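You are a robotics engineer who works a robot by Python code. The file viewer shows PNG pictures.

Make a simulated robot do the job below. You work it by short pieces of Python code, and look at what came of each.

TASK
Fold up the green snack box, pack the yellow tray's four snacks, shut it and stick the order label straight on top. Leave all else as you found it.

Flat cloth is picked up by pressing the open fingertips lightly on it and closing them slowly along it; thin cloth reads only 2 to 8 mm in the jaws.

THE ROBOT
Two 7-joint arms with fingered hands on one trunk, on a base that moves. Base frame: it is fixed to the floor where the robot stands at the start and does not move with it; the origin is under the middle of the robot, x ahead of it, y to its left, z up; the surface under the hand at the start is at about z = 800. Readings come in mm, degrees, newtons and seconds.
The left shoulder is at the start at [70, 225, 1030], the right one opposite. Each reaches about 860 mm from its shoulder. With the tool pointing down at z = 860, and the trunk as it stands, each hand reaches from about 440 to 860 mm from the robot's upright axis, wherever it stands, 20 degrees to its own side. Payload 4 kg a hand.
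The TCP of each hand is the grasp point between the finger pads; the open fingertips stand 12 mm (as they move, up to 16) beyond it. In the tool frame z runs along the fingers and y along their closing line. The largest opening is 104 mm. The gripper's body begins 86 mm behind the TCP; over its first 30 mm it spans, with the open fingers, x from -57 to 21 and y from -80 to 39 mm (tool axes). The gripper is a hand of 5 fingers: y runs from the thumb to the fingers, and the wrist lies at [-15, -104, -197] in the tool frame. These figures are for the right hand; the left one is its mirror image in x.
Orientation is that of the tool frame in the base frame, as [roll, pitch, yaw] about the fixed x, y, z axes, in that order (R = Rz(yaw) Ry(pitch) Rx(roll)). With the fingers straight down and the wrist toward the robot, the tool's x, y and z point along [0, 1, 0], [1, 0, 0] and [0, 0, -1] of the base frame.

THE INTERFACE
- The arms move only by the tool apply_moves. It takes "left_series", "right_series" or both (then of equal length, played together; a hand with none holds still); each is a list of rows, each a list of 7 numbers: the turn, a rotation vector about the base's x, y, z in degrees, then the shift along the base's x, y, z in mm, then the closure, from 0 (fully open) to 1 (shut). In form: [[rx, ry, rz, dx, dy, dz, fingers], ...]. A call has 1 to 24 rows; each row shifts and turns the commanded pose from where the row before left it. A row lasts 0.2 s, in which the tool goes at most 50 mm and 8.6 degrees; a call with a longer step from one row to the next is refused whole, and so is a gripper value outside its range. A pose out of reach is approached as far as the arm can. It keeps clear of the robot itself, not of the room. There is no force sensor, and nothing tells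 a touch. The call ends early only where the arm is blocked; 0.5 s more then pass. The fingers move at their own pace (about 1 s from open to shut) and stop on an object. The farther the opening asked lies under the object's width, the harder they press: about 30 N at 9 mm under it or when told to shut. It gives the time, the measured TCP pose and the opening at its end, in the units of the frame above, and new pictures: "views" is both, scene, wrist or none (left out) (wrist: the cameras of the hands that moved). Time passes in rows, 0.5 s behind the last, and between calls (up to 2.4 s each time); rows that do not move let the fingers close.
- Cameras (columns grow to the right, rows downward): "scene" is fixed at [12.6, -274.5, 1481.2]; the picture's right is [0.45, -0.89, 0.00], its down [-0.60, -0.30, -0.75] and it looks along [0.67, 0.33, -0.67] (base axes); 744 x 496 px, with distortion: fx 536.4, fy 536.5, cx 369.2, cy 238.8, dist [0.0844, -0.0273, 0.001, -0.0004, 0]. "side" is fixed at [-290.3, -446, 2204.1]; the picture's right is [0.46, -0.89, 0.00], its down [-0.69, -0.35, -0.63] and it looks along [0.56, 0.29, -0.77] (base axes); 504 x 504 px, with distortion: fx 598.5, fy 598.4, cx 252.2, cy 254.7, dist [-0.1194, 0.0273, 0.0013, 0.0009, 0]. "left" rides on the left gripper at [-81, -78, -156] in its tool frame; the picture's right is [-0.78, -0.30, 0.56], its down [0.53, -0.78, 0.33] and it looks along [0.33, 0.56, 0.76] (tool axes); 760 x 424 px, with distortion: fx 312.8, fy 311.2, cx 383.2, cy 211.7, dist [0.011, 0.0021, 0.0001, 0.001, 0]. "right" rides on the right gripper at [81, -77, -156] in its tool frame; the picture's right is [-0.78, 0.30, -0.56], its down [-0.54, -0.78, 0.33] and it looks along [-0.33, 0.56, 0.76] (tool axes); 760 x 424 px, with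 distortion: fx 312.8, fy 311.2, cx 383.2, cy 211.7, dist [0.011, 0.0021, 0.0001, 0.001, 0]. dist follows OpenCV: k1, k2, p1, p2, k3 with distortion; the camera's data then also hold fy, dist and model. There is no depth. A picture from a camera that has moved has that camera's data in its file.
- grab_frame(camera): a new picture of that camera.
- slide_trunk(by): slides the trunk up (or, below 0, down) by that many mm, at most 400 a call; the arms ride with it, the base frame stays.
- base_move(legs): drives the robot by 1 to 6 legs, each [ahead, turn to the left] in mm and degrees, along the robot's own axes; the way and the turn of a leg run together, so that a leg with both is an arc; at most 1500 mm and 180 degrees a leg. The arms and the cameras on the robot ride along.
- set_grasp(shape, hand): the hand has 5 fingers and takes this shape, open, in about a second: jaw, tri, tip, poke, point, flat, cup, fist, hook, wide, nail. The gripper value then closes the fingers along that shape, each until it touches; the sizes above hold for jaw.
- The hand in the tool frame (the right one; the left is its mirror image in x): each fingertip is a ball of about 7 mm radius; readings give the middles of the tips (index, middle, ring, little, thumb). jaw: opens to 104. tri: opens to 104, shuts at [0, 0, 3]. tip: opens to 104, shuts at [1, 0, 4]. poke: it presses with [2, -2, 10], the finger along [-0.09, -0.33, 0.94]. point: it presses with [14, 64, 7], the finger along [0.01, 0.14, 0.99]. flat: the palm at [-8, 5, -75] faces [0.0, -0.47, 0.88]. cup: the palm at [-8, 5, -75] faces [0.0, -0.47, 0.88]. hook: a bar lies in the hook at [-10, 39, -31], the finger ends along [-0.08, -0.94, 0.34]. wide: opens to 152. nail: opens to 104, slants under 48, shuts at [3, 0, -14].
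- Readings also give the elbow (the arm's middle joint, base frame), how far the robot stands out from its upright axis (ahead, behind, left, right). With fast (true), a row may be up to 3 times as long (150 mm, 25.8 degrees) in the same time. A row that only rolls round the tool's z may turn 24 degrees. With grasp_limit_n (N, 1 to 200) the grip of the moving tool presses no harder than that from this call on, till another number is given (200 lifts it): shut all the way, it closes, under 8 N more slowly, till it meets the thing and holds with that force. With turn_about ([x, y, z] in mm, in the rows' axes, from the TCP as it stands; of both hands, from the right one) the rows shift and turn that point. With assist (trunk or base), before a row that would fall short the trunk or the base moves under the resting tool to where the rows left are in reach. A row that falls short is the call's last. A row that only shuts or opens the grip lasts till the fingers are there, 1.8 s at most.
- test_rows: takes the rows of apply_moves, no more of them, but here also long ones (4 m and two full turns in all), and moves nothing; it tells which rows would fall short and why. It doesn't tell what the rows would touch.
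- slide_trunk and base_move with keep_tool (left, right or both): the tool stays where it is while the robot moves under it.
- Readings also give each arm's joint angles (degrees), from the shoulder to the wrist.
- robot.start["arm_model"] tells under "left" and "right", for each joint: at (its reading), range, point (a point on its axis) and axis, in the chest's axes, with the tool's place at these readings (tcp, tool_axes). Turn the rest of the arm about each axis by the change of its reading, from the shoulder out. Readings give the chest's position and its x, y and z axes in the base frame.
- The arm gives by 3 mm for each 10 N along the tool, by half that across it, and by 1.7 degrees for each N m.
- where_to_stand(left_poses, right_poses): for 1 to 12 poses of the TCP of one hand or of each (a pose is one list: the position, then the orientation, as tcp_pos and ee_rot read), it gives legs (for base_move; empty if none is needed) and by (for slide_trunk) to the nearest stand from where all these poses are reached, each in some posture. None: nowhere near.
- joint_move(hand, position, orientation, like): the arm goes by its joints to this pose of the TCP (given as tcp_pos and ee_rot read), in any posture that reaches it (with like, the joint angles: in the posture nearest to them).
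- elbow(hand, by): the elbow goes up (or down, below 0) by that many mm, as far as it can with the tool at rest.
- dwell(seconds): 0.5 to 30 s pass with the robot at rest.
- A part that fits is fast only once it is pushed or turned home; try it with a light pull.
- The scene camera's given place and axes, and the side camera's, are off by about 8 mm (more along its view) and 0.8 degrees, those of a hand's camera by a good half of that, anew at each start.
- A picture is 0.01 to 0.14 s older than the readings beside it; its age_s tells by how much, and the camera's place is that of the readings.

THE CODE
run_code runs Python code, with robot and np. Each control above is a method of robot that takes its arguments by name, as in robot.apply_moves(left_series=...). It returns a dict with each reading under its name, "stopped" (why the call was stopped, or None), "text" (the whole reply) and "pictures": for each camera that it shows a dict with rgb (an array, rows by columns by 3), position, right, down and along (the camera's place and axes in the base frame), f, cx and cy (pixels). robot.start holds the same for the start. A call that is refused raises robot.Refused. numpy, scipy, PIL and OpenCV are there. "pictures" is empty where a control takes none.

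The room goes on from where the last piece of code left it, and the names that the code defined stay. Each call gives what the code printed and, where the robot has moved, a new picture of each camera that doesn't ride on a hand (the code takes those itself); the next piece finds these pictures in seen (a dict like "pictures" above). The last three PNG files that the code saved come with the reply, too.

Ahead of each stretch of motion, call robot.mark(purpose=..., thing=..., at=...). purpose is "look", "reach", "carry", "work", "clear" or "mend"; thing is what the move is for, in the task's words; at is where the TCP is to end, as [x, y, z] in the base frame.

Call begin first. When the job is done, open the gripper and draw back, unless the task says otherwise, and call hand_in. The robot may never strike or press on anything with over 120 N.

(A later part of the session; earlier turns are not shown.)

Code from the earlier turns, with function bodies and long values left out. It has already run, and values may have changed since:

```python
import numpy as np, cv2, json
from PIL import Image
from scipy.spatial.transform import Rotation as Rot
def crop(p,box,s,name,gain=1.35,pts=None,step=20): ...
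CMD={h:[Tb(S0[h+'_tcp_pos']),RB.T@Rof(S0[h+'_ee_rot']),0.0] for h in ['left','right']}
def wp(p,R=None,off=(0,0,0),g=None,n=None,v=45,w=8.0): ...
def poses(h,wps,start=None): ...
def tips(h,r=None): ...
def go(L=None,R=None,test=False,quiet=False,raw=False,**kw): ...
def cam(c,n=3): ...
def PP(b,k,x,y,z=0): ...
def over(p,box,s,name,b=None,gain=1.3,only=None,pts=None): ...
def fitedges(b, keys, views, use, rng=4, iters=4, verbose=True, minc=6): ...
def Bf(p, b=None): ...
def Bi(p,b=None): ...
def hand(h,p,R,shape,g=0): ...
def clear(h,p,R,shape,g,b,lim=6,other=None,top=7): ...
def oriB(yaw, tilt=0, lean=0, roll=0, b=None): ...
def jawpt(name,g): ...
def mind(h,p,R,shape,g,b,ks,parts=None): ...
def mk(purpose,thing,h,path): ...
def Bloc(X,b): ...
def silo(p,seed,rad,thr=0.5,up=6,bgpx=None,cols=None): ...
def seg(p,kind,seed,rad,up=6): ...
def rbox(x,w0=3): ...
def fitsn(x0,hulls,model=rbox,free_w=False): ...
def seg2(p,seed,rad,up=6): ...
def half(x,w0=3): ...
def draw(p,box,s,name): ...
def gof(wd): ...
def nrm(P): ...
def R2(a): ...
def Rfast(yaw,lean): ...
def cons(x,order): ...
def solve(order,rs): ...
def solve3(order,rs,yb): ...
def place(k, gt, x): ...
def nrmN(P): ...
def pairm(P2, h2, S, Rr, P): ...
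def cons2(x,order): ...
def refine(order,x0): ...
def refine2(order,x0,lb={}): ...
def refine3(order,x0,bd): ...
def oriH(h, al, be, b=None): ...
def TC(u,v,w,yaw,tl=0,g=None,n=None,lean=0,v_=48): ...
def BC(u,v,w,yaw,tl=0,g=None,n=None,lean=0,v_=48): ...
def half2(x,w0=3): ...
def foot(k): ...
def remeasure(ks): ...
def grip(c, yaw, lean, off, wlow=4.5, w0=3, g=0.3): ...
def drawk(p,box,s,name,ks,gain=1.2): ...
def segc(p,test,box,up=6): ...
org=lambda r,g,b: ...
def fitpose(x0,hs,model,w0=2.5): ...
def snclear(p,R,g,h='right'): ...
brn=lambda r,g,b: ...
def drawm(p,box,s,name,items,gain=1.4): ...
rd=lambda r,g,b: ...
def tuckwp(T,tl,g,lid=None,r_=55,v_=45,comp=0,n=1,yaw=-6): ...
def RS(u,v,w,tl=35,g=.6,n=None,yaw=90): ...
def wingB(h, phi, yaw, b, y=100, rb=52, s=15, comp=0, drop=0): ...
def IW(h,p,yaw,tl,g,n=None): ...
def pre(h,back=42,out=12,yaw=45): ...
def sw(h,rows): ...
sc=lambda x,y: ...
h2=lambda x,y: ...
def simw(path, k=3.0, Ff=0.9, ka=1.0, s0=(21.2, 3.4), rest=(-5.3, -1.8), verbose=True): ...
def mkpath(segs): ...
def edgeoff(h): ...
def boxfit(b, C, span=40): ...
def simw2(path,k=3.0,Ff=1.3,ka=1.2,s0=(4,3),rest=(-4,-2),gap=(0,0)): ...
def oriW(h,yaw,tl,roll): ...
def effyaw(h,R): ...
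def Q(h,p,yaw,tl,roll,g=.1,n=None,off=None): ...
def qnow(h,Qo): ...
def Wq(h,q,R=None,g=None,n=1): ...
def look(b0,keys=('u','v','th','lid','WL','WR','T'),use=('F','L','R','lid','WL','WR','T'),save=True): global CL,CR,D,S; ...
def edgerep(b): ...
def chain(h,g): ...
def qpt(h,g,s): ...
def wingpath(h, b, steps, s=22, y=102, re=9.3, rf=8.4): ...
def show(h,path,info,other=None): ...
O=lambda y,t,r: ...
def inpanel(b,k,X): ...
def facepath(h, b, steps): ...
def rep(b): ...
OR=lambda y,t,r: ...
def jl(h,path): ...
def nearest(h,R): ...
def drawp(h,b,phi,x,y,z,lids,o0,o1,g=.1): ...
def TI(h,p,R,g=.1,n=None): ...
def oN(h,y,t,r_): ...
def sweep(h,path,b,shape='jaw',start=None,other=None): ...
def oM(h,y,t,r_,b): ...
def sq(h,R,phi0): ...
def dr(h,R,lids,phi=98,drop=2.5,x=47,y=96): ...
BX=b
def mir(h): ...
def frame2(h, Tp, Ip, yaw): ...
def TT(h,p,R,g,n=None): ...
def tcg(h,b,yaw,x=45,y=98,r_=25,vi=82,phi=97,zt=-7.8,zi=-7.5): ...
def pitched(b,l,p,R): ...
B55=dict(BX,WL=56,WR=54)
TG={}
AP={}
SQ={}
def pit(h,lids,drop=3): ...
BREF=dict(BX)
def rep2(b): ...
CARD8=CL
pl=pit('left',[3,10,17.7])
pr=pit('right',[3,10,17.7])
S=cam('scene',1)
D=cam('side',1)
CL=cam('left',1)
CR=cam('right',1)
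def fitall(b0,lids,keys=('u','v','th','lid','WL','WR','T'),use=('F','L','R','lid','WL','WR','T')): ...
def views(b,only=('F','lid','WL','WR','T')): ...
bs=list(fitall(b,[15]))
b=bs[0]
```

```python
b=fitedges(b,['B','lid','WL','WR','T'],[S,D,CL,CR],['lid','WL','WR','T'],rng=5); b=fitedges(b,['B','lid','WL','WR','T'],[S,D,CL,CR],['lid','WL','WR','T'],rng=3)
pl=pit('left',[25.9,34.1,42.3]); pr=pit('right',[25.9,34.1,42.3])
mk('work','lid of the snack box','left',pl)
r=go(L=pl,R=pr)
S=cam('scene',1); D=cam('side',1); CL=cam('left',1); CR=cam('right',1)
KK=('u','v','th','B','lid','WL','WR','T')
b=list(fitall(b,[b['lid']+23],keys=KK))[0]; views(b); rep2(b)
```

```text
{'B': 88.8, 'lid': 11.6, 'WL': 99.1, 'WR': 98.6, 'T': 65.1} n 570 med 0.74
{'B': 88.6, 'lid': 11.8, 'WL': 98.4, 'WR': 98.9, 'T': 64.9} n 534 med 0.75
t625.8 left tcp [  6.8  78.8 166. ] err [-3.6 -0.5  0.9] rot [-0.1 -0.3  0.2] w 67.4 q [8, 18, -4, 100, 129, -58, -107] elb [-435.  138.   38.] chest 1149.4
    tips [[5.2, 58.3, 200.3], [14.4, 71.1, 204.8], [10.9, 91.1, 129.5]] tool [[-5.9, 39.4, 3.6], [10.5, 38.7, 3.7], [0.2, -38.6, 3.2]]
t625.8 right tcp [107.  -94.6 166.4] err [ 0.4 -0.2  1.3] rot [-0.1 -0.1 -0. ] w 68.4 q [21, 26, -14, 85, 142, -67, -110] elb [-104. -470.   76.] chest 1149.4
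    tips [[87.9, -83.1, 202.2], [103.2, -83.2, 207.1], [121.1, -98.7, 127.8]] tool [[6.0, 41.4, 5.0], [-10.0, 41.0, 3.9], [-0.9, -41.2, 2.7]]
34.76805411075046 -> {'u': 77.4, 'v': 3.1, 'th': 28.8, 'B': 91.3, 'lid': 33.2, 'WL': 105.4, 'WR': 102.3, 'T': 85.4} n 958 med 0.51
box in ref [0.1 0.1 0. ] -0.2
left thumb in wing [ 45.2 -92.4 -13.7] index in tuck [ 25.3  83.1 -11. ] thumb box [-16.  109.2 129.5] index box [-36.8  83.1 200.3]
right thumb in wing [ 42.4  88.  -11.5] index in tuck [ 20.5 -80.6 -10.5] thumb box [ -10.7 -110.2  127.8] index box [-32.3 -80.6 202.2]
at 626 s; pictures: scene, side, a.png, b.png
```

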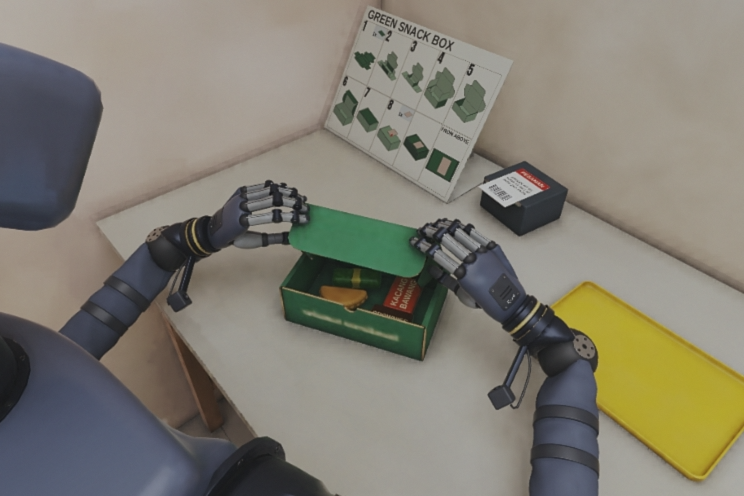

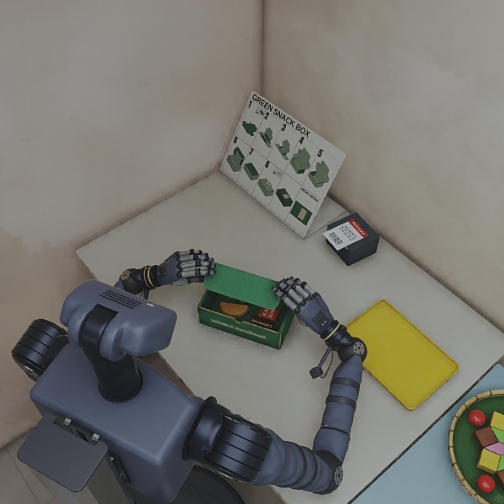

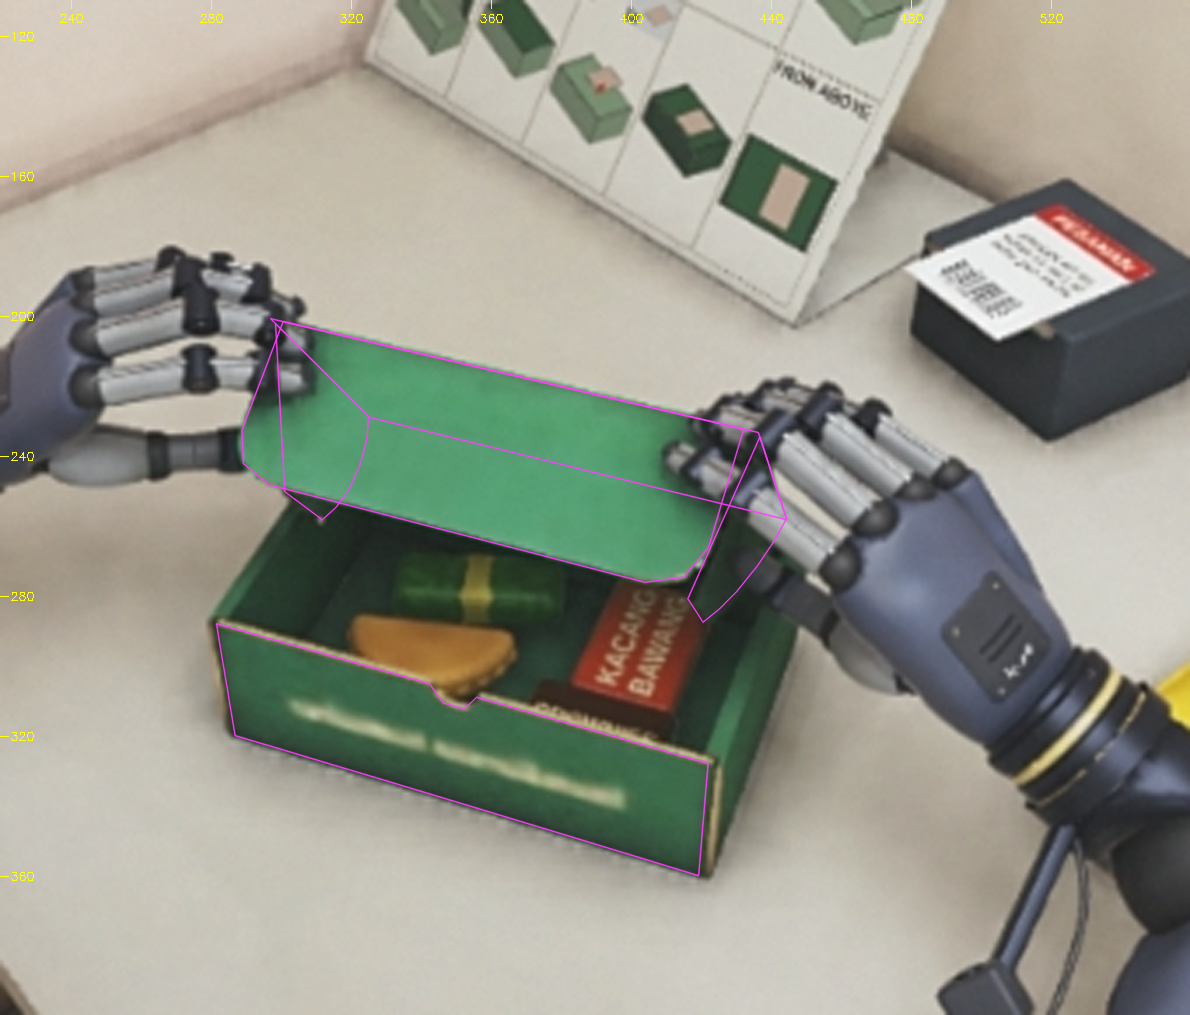

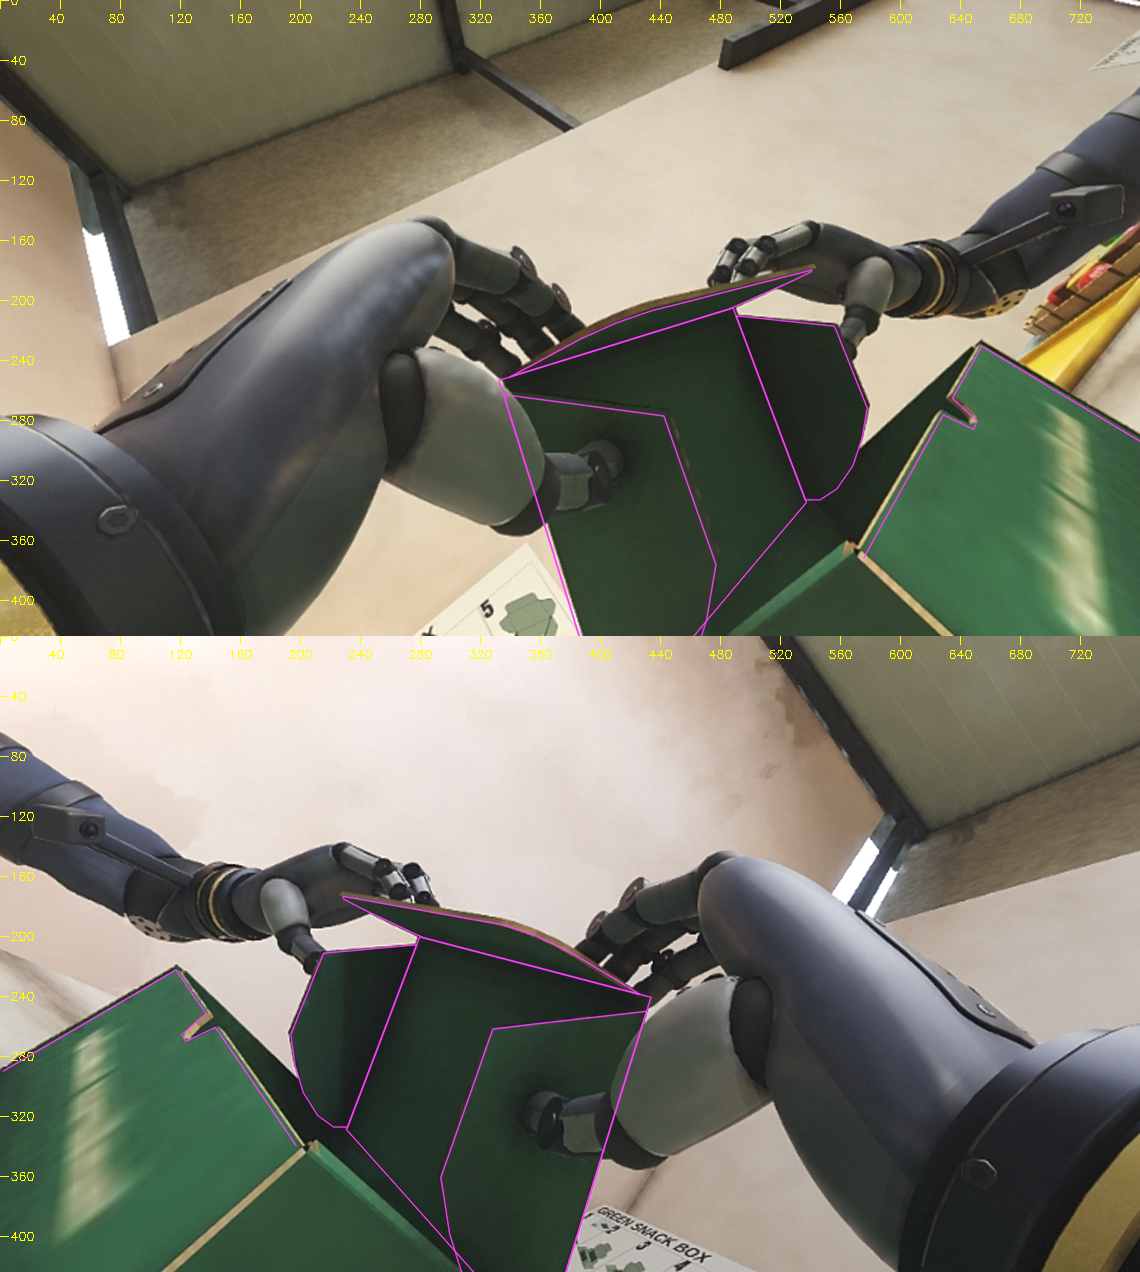

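```python
BX=b
def atθ(th,T=60,Wg=90): return dict(BX,B=91.,lid=180-91-th,T=T,WL=Wg,WR=Wg)
FING=['index','indextip','middle','middletip','ring','ringtip','little','littletip']
def drop_on(h,uv,R,g,bb,gap=0,parts=FING):
    off=jawpt('M',g)*mir(h); lo,hi=80.,260.
    w=260.
    while True:
        p=Bf((uv[0],uv[1],w))-R@off; d=mind(h,p,R,'jaw',g,bb,['lid','T'],parts)[0]
        if d-gap<0.15 or w<85: break
        w-=max(0.15,(d-gap)*0.8)
    return wp(Bf((uv[0],uv[1],w)),R,off=off,g=g,n=None,v=48,w=8.45)
def slerp(A,B_,s): return Rot.from_rotvec(Rot.from_matrix(B_@A.T).as_rotvec()*s).as_matrix()@A
pc,Rc,gc=CMD['right']; m0=Bi(pc+Rc@jawpt('M',gc)); print('middle now',m0.round(1),'corner',Bi(PP(BX,'lid',149.5,0)).round(1))
R1=oriB(66,33); R2=oriB(18,3); print(np.degrees(np.linalg.norm(Rot.from_matrix(R1@Rc.T).as_rotvec())),np.degrees(np.linalg.norm(Rot.from_matrix(R2@R1.T).as_rotvec())))
pr=[]; bl=[]
ths=[53,49,45,41,37,34,32]; n1=len(ths)
for i,th in enumerate(ths):
    s=(i+1)/n1; bb=atθ(th,T=85-25*min(1,s*1.5)); c=Bi(PP(bb,'lid',149.5,0))
    pr.append(drop_on('right',(c[0]-5+17*s,m0[1]+2*s),slerp(Rc,R1,s),gc,bb)); bl.append(bb)
n2=7; u1=Bi(pr[-1]['p'])[0]
for i in range(n2):
    s=(i+1)/n2; bb=atθ(32); pr.append(drop_on('right',(u1+(-20-u1)*s,m0[1]+2+8*s),slerp(R1,R2,s),gc,bb)); bl.append(bb)
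for k,bb in zip(pr,bl):
    p=k['p']-k['R']@k['off']; print(round(180-bb['B']-bb['lid']),Bi(k['p']).round(0),'thumb',Bi(p+k['R']@jawpt('T',gc)).round(0),clear('right',p,k['R'],'jaw',gc,bb,lim=8))
print(len(poses('right',pr))); jl('right',pr)
def LS(u,v,w,tl=25,g=.55,yaw=87,n=None): return wp(Bf((u,v,w)),oriB(-yaw,tl),off=jawpt('M',g)*mir('left'),g=g,n=n,v=48,w=8.4)
pcl,Rcl,gcl=CMD['left']; ml=Bi(pcl+Rcl@(jawpt('M',gcl)*mir('left'))); print(ml.round(1)); Rs=oriB(-87,25)
def LM(p,R,g,n=None): return wp(Bf(p),R,off=jawpt('M',g)*mir('left'),g=g,n=n,v=48,w=8.4)
pl=[LM(ml+[-2,14,6],slerp(Rcl,Rs,.12),gcl,1),LM(ml+[-2,46,3],slerp(Rcl,Rs,.25),gcl,1),LM((-24,132,150),slerp(Rcl,Rs,.75),.55),LS(-25,118,100)]
P=poses('left',pl)
for i,(p,R,g) in enumerate(P): print('L',i,Bi(p+R@(jawpt('M',g)*mir('left'))).round(0),clear('left',p,R,'jaw',g,bl[min(i,len(bl)-1)],lim=8))
go(L=pl,R=pr,test=True);
```

```text
middle now [-18.1 -88.4 205.1] corner [ -9.3   0.  203.3]
49.383167407139815 56.12933631919269
53 [-17. -88. 207.] thumb [ -18. -116.  131.] thumbtip/WR:-1 middletip/lid:0 middletip/T:0 indextip/T:3
49 [-23. -88. 201.] thumb [ -31. -122.  128.] middletip/lid:0 middletip/T:0 indextip/T:3 thumbtip/WR:5
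45 [-28. -88. 194.] thumb [ -43. -128.  125.] middletip/lid:0 middletip/T:0 indextip/T:2 indextip/lid:6
41 [-32. -87. 185.] thumb [ -54. -133.  121.] middletip/lid:0 middletip/T:0 indextip/T:1 indextip/lid:4
37 [-37. -87. 176.] thumb [ -64. -138.  119.] indextip/T:0 middletip/lid:1 middletip/T:1 indextip/lid:2
34 [-39. -87. 170.] thumb [ -72. -141.  120.] indextip/T:0 indextip/lid:1 middletip/lid:2 middletip/T:3
32 [-39. -86. 166.] thumb [ -77. -145.  124.] indextip/lid:0 indextip/T:0 middletip/lid:4 middletip/T:6
32 [-36. -85. 167.] thumb [ -83. -141.  129.] indextip/lid:0 indextip/T:0 middletip/lid:6
32 [-34. -84. 165.] thumb [ -89. -135.  134.] indextip/lid:0 indextip/T:0 middletip/lid:6
32 [-31. -83. 162.] thumb [ -93. -129.  137.] indextip/lid:0 indextip/T:1 middletip/lid:5
32 [-28. -82. 160.] thumb [ -97. -121.  140.] indextip/lid:0 middletip/lid:4 indextip/T:4
32 [-25. -81. 157.] thumb [ -99. -112.  143.] indextip/lid:0 middletip/lid:4 thumbtip/T:5
32 [-23. -80. 155.] thumb [-100. -103.  147.] indextip/lid:0 middletip/lid:3 thumbtip/T:3
32 [-20. -78. 152.] thumb [-100.  -93.  150.] indextip/lid:0 middletip/lid:2 thumbtip/T:6
14
right [  21   30  -17   90  139  -60 -103] 0.0 0.0
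right [ 20  35 -19  95 136 -55 -96] 0.0 0.0
right [ 21  41 -21 100 133 -50 -88] 0.0 0.0
right [ 23  46 -25 104 129 -46 -80] 0.0 0.0
right [ 26  51 -30 107 124 -43 -71] 0.0 0.0
right [ 32  54 -36 109 118 -42 -60] 0.0 0.0
right [ 39  57 -42 111 112 -43 -48] 0.0 0.0
right [ 44  59 -47 116  99 -39 -29] 0.0 0.0
right [ 48  60 -52 120  83 -39  -8] 0.0 0.0
right [ 51  58 -53 123  69 -45  10] 0.0 0.0
right [ 53  54 -54 126  60 -55  23] 0.1 0.0
right [ 56  50 -55 126  54 -65  34] 0.1 0.0
right [ 59  45 -57 126  50 -76  42] 0.0 0.0
right [ 63  40 -59 124  48 -86  49] 0.0 0.0
[-18.7  88.1 205.1]
L 0 [-21. 102. 211.] middletip/lid:5 middletip/T:5 indextip/T:8
L 1 [-21. 134. 208.] 
L 2 [-21. 133. 193.] 
L 3 [-22. 132. 179.] 
L 4 [-23. 132. 164.] 
L 5 [-24. 132. 150.] 
L 6 [-24. 125. 125.] middle/lid:1 middletip/lid:1 middle/WL:1 middletip/WL:1 index/WL:8 indextip/WL:8
L 7 [-25. 118. 100.] middletip/WL:-8 middle/WL:-8 middle/lid:-6 index/WL:-1 indextip/WL:-1 ring/WL:0 ringtip/WL:0
14 rows; every row is in reach
left fingertips at the last pose, as now bent (base frame): [[493.0, 112.0, 902.0], [510.0, 112.0, 904.0], [526.0, 117.0, 905.0], [540.0, 127.0, 916.0], [491.0, 164.0, 879.0]]
right fingertips at the last pose, as now bent (base frame): [[527.0, -66.0, 954.0], [535.0, -81.0, 954.0], [538.0, -98.0, 957.0], [543.0, -112.0, 970.0], [463.0, -100.0, 951.0]]
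at 626 s; pictures: scene, side
```

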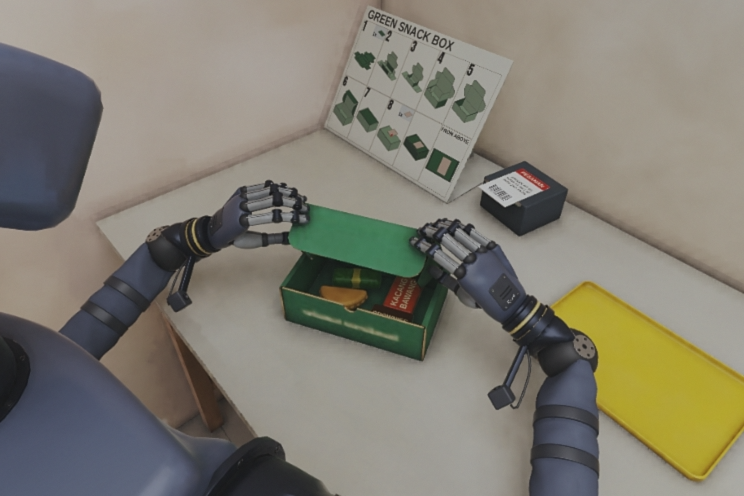

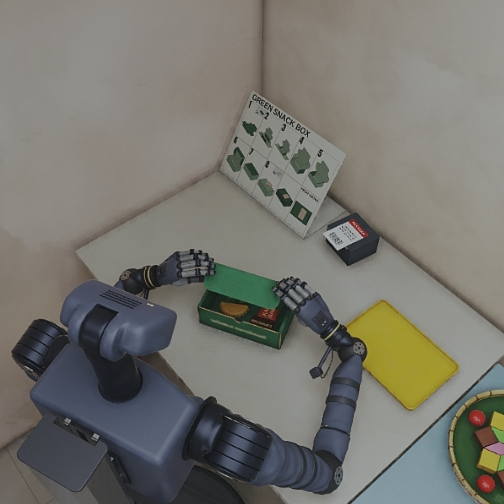

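```python
R2=oriB(18,-2); pr=pr[:n1]; bl=bl[:n1]
n2=8
for i in range(n2):
    s=(i+1)/n2; bb=atθ(32); Ri=slerp(R1,R2,s); pr.append(drop_on('right',(u1+(-20-u1)*s,m0[1]+2+8*s*s),Ri,gc,bb)); bl.append(bb)
GS=.25; Rs=oriB(-86,8)
def LI(p,R,g,n=None): return wp(Bf(p),R,off=jawpt('I',g)*mir('left'),g=g,n=n,v=48,w=8.4)
il_=Bi(pcl+Rcl@(jawpt('I',gcl)*mir('left')))
pl=[LI(il_+[-2,14,7],slerp(Rcl,Rs,.1),gcl,1),LI(il_+[4,44,10],slerp(Rcl,Rs,.2),gcl,1),LI((62,112,190),slerp(Rcl,Rs,.62),GS),LI((104,22,112),Rs,GS),LI((102,18,58),Rs,GS)]
P=poses('left',pl); Pr=poses('right',pr); print(len(P),len(Pr))
for i in range(max(len(P),len(Pr))):
    p,R,g=P[min(i,len(P)-1)]; p2,R2_,g2=Pr[min(i,len(Pr)-1)]; bb=dict(bl[min(i,len(bl)-1)]); b85=dict(bb,B=85,lid=bb['lid']+6)
    print(i,Bi(p+R@(jawpt('I',g)*mir('left'))).round(0),clear('left',p,R,'jaw',g,b85 if i>4 else bb,lim=10,other=hand('right',p2,R2_,'jaw',g2)),'|R',clear('right',p2,R2_,'jaw',g2,dict(bb,T=min(bb['T'],56)) if i>6 else bb,lim=6))
for yw in (-90,-86,-83):
    k=LI((88,18,58),oriB(yw,8),GS); print(yw,clear('left',k['p']-k['R']@k['off'],k['R'],'jaw',GS,atθ(32),lim=10))
jl('left',pl)
go(L=pl,R=pr,test=True);
```

```text
12 15
0 [-36.  96. 207.] middletip/lid:6 middletip/T:6 indextip/T:8 |R thumbtip/WR:-1 middletip/lid:0 middletip/T:0 indextip/T:3
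1 [-30. 126. 210.]  |R middletip/lid:0 middletip/T:0 indextip/T:3 thumbtip/WR:5
2 [ -7. 123. 205.]  |R middletip/lid:0 middletip/T:0 indextip/T:2
3 [ 16. 119. 200.]  |R middletip/lid:0 middletip/T:0 indextip/T:1 indextip/lid:4
4 [ 39. 116. 195.]  |R indextip/T:0 middletip/lid:1 middletip/T:1 indextip/lid:2
5 [ 62. 112. 190.]  |R indextip/T:0 indextip/lid:1 middletip/lid:2 middletip/T:3
6 [ 72.  89. 170.]  |R indextip/lid:0 indextip/T:0 middletip/lid:4 middletip/T:6
7 [ 83.  67. 151.]  |R indextip/lid:0 indextip/T:0 middletip/lid:6
8 [ 93.  44. 132.]  |R indextip/lid:0 indextip/T:0
9 [104.  22. 112.]  |R indextip/lid:0 indextip/T:0 middletip/lid:6
10 [103.  20.  85.] thumbtip/B:10 |R indextip/lid:0 indextip/T:2 middletip/lid:5
11 [102.  18.  58.] thumb/B:5 thumb/BL:6 thumb/lid:6 thenar/B:7 index/B:7 index/lid:7 thumbtip/B:8 |R indextip/lid:0 middletip/lid:4 indextip/T:6
12 [102.  18.  58.] thumb/B:5 thumb/BL:6 thumb/lid:6 thenar/B:7 index/B:7 index/lid:7 thumbtip/B:8 |R indextip/lid:0 middletip/lid:3
13 [102.  18.  58.] thumb/B:5 thumb/BL:6 thumb/lid:6 thenar/B:7 index/B:7 index/lid:7 thumbtip/B:8 |R indextip/lid:0 middletip/lid:3 thumbtip/T:6
14 [102.  18.  58.] thumb/B:5 thumb/BL:6 thumb/lid:6 thenar/B:7 index/B:7 index/lid:7 thumbtip/B:8 |R indextip/lid:0 middletip/lid:2
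-90 index/B:2 indextip/B:2 index/lid:2 thumb/L:3 indextip/lid:3 thenar/L:5 thumb/B:6
-86 thumb/L:-3 thumb/B:-1 thumbtip/L:-1 thumb/BL:0 thumb/Ls:0 thumbtip/B:1 thumbtip/BL:1
-83 thumb/L:-8 thumb/B:-6 thumbtip/L:-6 thumb/BL:-5 thumb/Ls:-5 thumbtip/B:-4 thumbtip/BL:-4
left [  9  26  -5 103 126 -55 -97] 0.0 0.0
left [ 11  33  -4 104 125 -56 -90] 0.0 0.0
left [ 19  38 -10 101 121 -56 -83] 0.0 0.0
left [ 27  40 -16  96 117 -57 -76] 0.1 0.0
left [ 36  41 -22  91 113 -61 -71] 0.1 0.0
left [ 45  40 -28  85 108 -65 -66] 0.0 0.0
left [ 51  37 -35  81 103 -68 -62] 0.0 0.0
left [ 56  33 -40  76  98 -70 -58] 0.0 0.0
left [ 61  28 -45  69  94 -73 -56] 0.0 0.0
left [ 66  21 -50  59  91 -76 -55] 0.1 0.0
left [ 64  21 -50  58  90 -74 -57] 0.0 0.0
left [ 62  20 -51  57  90 -72 -60] 0.0 0.0
15 rows; every row is in reach
left fingertips at the last pose, as now bent (base frame): [[643.0, 42.0, 857.0], [660.0, 42.0, 858.0], [677.0, 47.0, 860.0], [691.0, 53.0, 873.0], [640.0, 99.0, 850.0]]
right fingertips at the last pose, as now bent (base frame): [[527.0, -66.0, 954.0], [535.0, -81.0, 954.0], [539.0, -98.0, 958.0], [545.0, -111.0, 971.0], [463.0, -100.0, 957.0]]
at 626 s; pictures: scene, side
```

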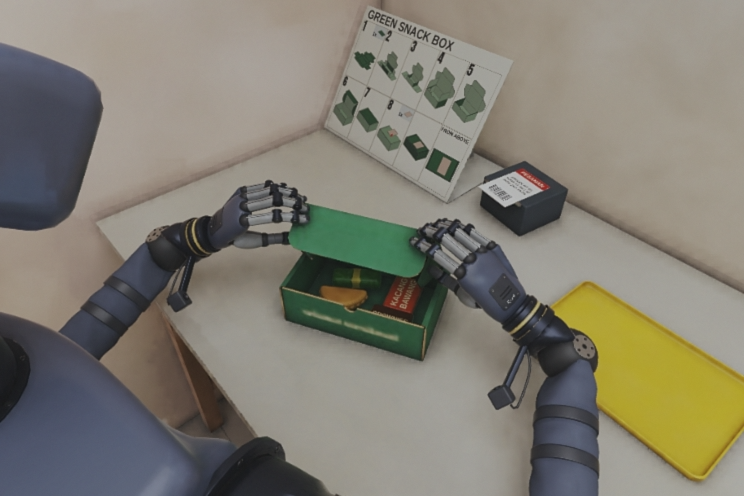

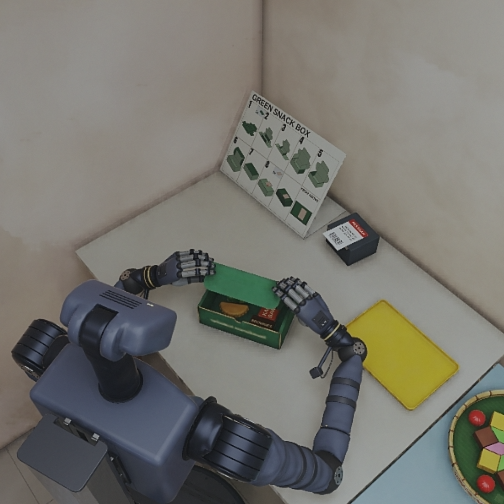

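```python
Rs=oriB(-89,8)
pl=[LI(il_+[-2,14,7],slerp(Rcl,Rs,.1),gcl,1),LI(il_+[4,44,10],slerp(Rcl,Rs,.2),gcl,1),LI((62,112,190),slerp(Rcl,Rs,.62),GS),LI((105,22,112),Rs,GS),LI((103,18,58),Rs,GS)]
PR2=pr[n1:]
mk('work','lid of the snack box','right',pr[:n1])
r=go(L=pl,R=pr[:n1])
BREF=dict(BX)
S=cam('scene',1); D=cam('side',1); CL=cam('left',1); CR=cam('right',1)
b=list(fitall(atθ(32,T=62),[57],keys=('u','v','th','B','lid','T'),use=('F','L','R','lid','T')))[0]; views(b); rep2(b)
```

```text
t629.8 left tcp [140.3 107.7  55. ] err [-1.2 -3.6  0.2] rot [0.1 0.  0.1] w 79.6 q [62, 18, -49, 54, 90, -74, -63] elb [-222.  219.  213.] chest 1151.0
    tips [[157.9, 65.1, 57.5], [173.3, 73.2, 57.6], [116.7, 148.6, 45.7]] tool [[-6.0, 45.7, 3.8], [11.4, 46.3, 3.8], [-0.1, -48.0, 2.7]]
t629.8 right tcp [  76.7 -128.5  148.6] err [-0.1 -0.4  0.9] rot [0.1 0.1 0.1] w 65.6 q [38, 56, -40, 110, 112, -44, -48] elb [ -45. -588.  205.] chest 1151.0
    tips [[68.1, -93.7, 166.5], [84.5, -92.9, 166.7], [78.7, -161.6, 124.2]] tool [[5.6, 39.4, 4.3], [-10.8, 39.0, 3.8], [0.7, -41.1, 2.3]]
57 -> {'u': 84.7, 'v': 8.6, 'th': 31.2, 'B': 91.9, 'lid': 56.0, 'T': 57.2} n 814 med 0.49
box in ref [9.  1.4 0. ] 2.5
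left thumb in wing [15.5 39.9  4.9] index in tuck [-87.3  10.3 153.4] thumb box [100.  103.1  45.7] index box [91.9 10.3 57.5]
right thumb in wing [ 51.5 165.6 -34.5] index in tuck [ 10.4 -78.9 -12.8] thumb box [ -93.3 -142.5  124.2] index box [-67.2 -78.9 166.5]
at 630 s; pictures: scene, side, a.png, b.png
```

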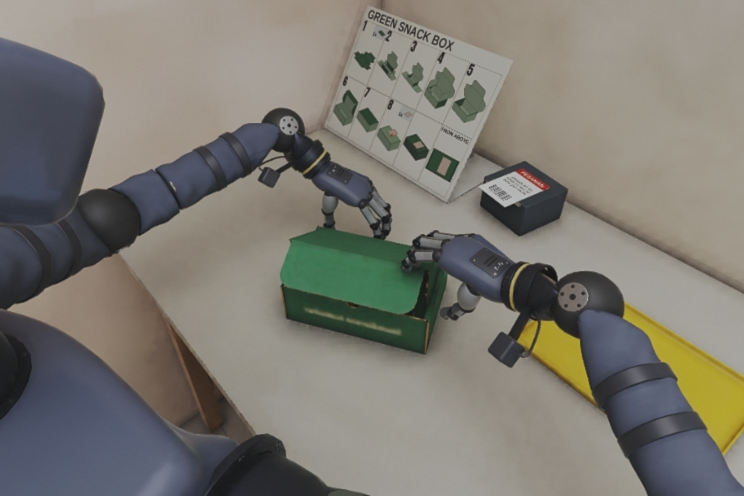

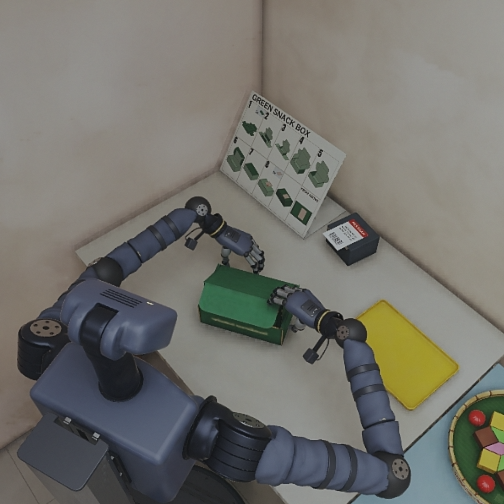

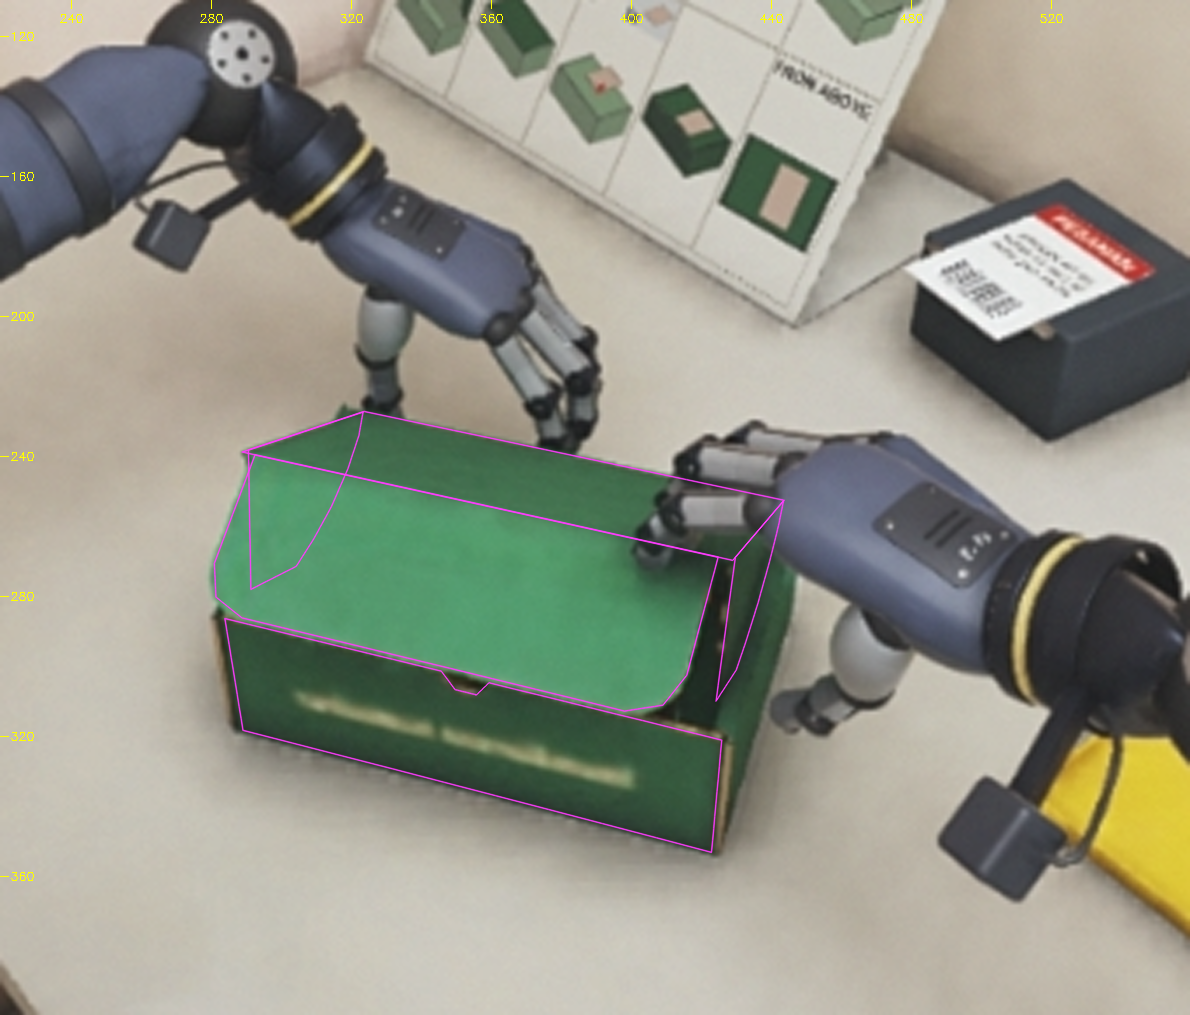

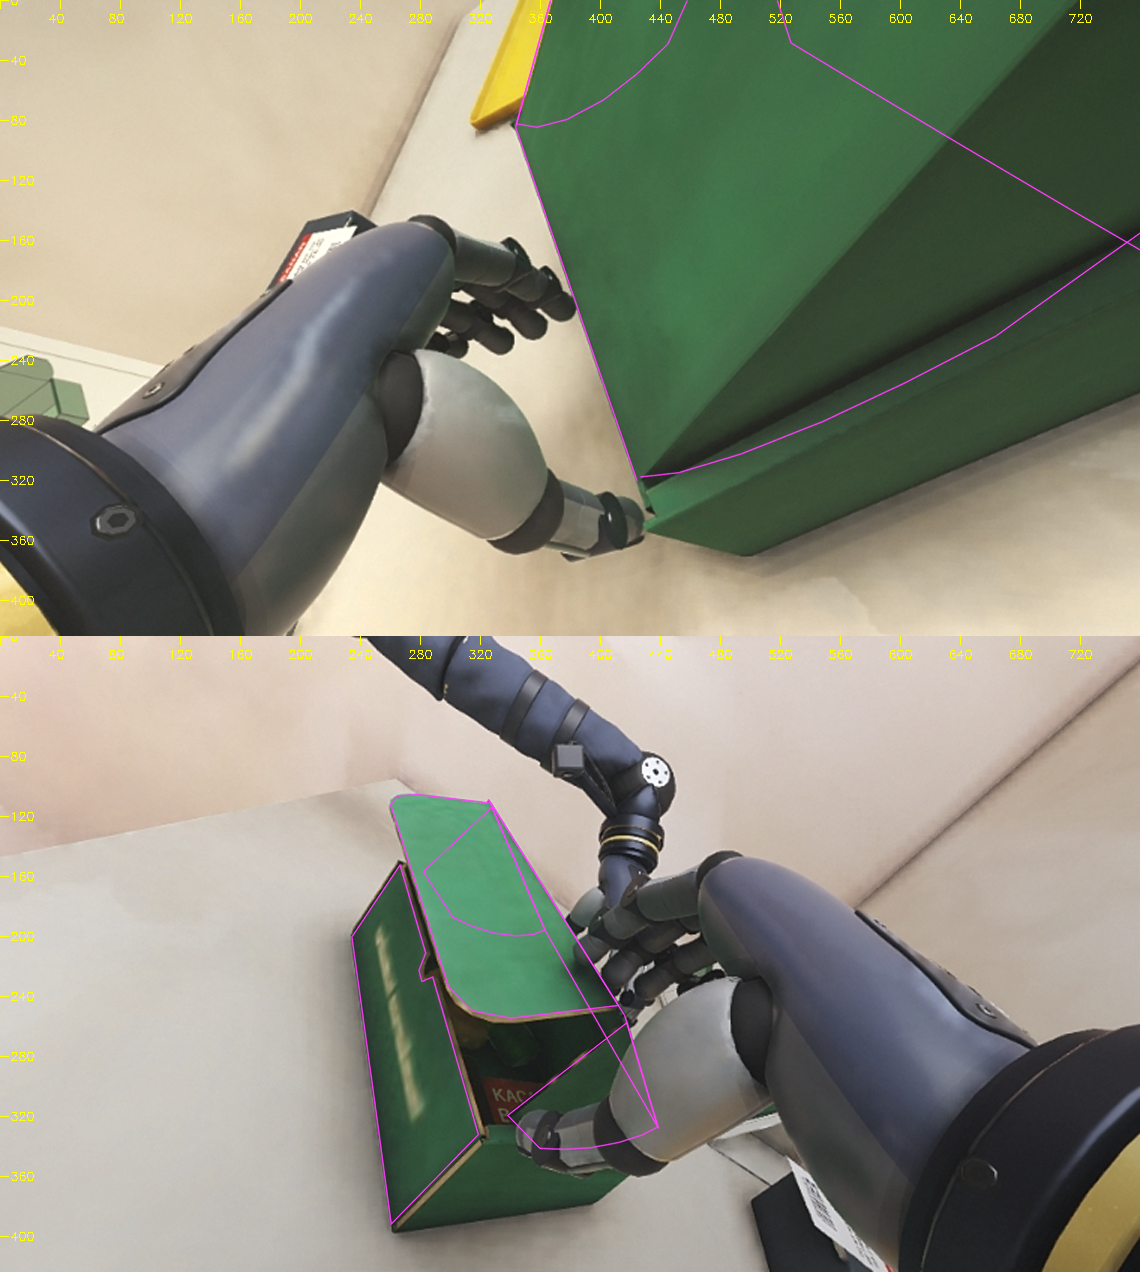

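```python
BX=b
def atθ(th,T=58,Wg=90): return dict(BX,B=91.3,lid=180-91.3-th,T=T,WL=Wg,WR=Wg)
pc,Rc,gc=CMD['right']; m0=Bi(pc+Rc@jawpt('M',gc)); print(m0.round(1),gc)
R2=oriB(19,-2); R3=oriB(6,-2); pr=[]
n2=7
for i in range(n2):
    s=(i+1)/n2; pr.append(drop_on('right',(m0[0]+(-20-m0[0])*s,m0[1]+10*s*s),slerp(Rc,R2,s),gc,atθ(32.5)))
for i in range(3):
    s=(i+1)/3; pr.append(drop_on('right',(-20+2*s,m0[1]+10+(22-m0[1]-10)*s),slerp(R2,R3,s),gc,atθ(32.5)))
pl=[LI((86,16,58),oriB(-89,8),GS)]
Pl=poses('left',pl)[-1]; print(clear('left',Pl[0],Pl[1],'jaw',GS,atθ(32),lim=8))
for p,R,g in poses('right',pr): print(Bi(p+R@jawpt('M',g)).round(0),'thumb',Bi(p+R@jawpt('T',g)).round(0),clear('right',p,R,'jaw',g,atθ(32.5,T=56),lim=9,other=hand('left',Pl[0],Pl[1],'jaw',GS)))
jl('right',pr); go(L=pl,R=pr,test=True);
```

```text
[-51.9 -85.6 166.2] 0.365
index/B:0 indextip/B:0 thumb/L:0 index/lid:0 indextip/lid:1 thumb/B:2 thumb/BL:3
[-47. -85. 168.] thumb [ -96. -139.  132.] middletip/lid:0 middletip/T:0 indextip/T:4 indextip/lid:6
[-43. -85. 166.] thumb [-100. -135.  136.] indextip/lid:0 indextip/T:0 middletip/lid:1 middletip/T:1
[-38. -84. 167.] thumb [-102. -129.  144.] indextip/lid:0 indextip/T:0 middletip/lid:4 middletip/T:6
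[-34. -82. 164.] thumb [-103. -122.  148.] indextip/lid:0 indextip/T:0 middletip/lid:4
[-29. -81. 161.] thumb [-103. -113.  152.] indextip/lid:0 middletip/lid:4 indextip/T:5 thumbtip/T:8
[-25. -78. 157.] thumb [-102. -103.  155.] indextip/lid:0 middletip/lid:3 thumbtip/T:7
[-20. -76. 153.] thumb [-100.  -91.  158.] indextip/lid:0 middletip/lid:2 thumbtip/T:8
[-19. -43. 152.] thumb [-100.  -53.  157.] indextip/lid:0 middletip/lid:2 ringtip/lid:8 thumbtip/T:8
[-19. -11. 151.] thumb [-100.  -14.  155.] indextip/lid:0 middletip/lid:1 thumbtip/T:6 ringtip/lid:7
[-18.  22. 150.] thumb [-99.  25. 154.] indextip/lid:0 middletip/lid:1 ringtip/lid:5 thumbtip/T:5
right [ 44  58 -46 115  99 -41 -29] 0.0 0.0
right [ 49  58 -51 118  85 -42 -10] 0.0 0.0
right [ 53  56 -53 121  74 -49   6] 0.0 0.0
right [ 57  53 -55 122  66 -58  19] 0.1 0.0
right [ 61  48 -57 122  61 -67  28] 0.1 0.0
right [ 64  43 -59 120  57 -77  36] 0.0 0.0
right [ 67  38 -61 117  56 -85  43] 0.0 0.0
right [ 69  31 -64 116  51 -90  51] 0.0 0.0
right [ 70  24 -66 114  47 -94  59] 0.0 0.0
right [ 71  17 -68 111  44 -98  65] 0.0 0.0
10 rows; every row is in reach
left fingertips at the last pose, as now bent (base frame): [[637.0, 30.0, 859.0], [654.0, 32.0, 859.0], [671.0, 34.0, 863.0], [685.0, 39.0, 877.0], [629.0, 122.0, 847.0]]
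right fingertips at the last pose, as now bent (base frame): [[532.0, 37.0, 951.0], [535.0, 20.0, 951.0], [541.0, 4.0, 955.0], [547.0, -9.0, 968.0], [455.0, 12.0, 955.0]]
at 630 s; pictures: scene, side
```

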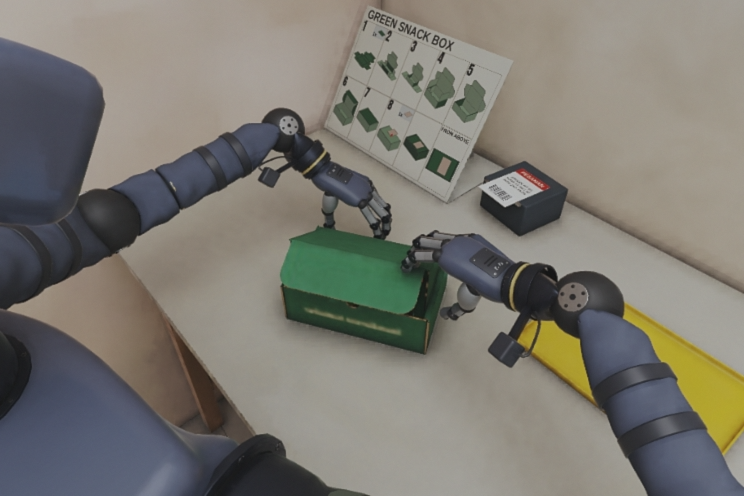

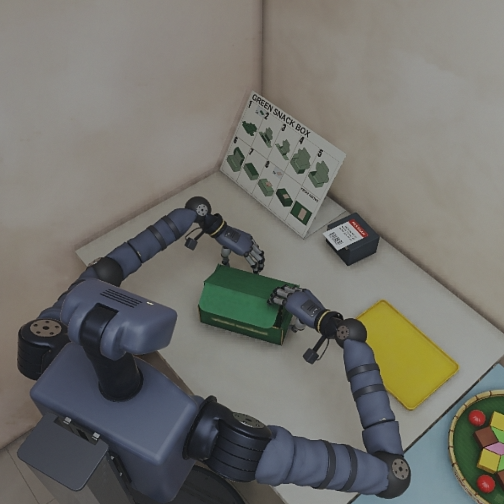

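```python
pr=[]
for i in range(n2):
    s=(i+1)/n2; pr.append(drop_on('right',(m0[0]+(-20-m0[0])*s,m0[1]+10*s*s),slerp(Rc,R2,s),gc,atθ(32.5),gap=4))
for i in range(3):
    s=(i+1)/3; pr.append(drop_on('right',(-20+2*s,m0[1]+10+(20-m0[1]-10)*s),slerp(R2,R3,s),gc,atθ(32.5),gap=4+s))
mk('reach','tuck flap of the snack box','right',pr)
r=go(L=pl,R=pr)
BREF=dict(BX)
S=cam('scene',1); D=cam('side',1); CL=cam('left',1); CR=cam('right',1)
KK=('u','v','th','B','lid','T'); UU=('F','L','R','lid','T')
b=list(fitall(atθ(34,T=57),[55],keys=KK,use=UU))[0]; views(b)
def rep3(b):
    print('box in ref',Bi(np.array([b['u'],b['v'],0]),BREF).round(1),round(b['th']-BREF['th'],1),'theta',round(180-b['B']-b['lid'],1))
    t=tips('right'); print('R thumb in tuck',inpanel(b,'T',t[-1]).round(1),'index in lid',inpanel(b,'lid',t[0]).round(1),'middle',inpanel(b,'lid',t[1]).round(1),'thumb box',Bi(t[-1],b).round(1))
    t=tips('left'); print('L index box',Bi(t[0],b).round(1),'thumb',Bi(t[-1],b).round(1)); print('tuck tip',Bi(PP(b,'T',71,0),b).round(1),'corner',Bi(PP(b,'lid',149.5,0),b).round(1))
rep3(b)
```

```text
t632.3 left tcp [130.  105.2  55.6] err [-0.4 -3.8  0.8] rot [-0.1  0.1  0.1] w 78.7 q [61, 22, -51, 61, 90, -72, -58] elb [-238.  231.  205.] chest 1149.1
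    tips [[149.5, 63.3, 58.2], [164.5, 72.1, 58.3], [104.7, 144.9, 46.2]] tool [[-6.0, 45.7, 3.8], [11.4, 46.3, 3.8], [-0.1, -48.0, 2.7]]
t632.3 right tcp [ 20.1   1.6 162.5] err [-0.4  0.5  1.4] rot [-0.  -0.1 -0.2] w 66.5 q [72, 18, -68, 112, 45, -99, 66] elb [  43. -345.  256.] chest 1149.1
    tips [[48.1, 29.7, 156.9], [59.6, 18.0, 156.7], [-13.1, -22.7, 161.6]] tool [[5.6, 39.4, 4.3], [-10.7, 41.6, 4.4], [0.7, -41.1, 2.3]]
55 -> {'u': 84.8, 'v': 7.6, 'th': 35.9, 'B': 90.1, 'lid': 55.2, 'T': 57.4} n 594 med 0.5
box in ref [-0.4 -0.9  0. ] 4.6 theta 34.7
R thumb in tuck [ 48.6  32.8 -16.3] index in lid [120.8  39.4  -9.8] middle [118.6  23.2 -11.1] thumb box [-97.1  32.8 161.6]
L index box [85.1  7.2 58.2] thumb [96.6 99.6 46.2]
tuck tip [-111.5   -0.   137.8] corner [-46.    0.  165.2]
at 632 s; pictures: scene, side, a.png, b.png
```

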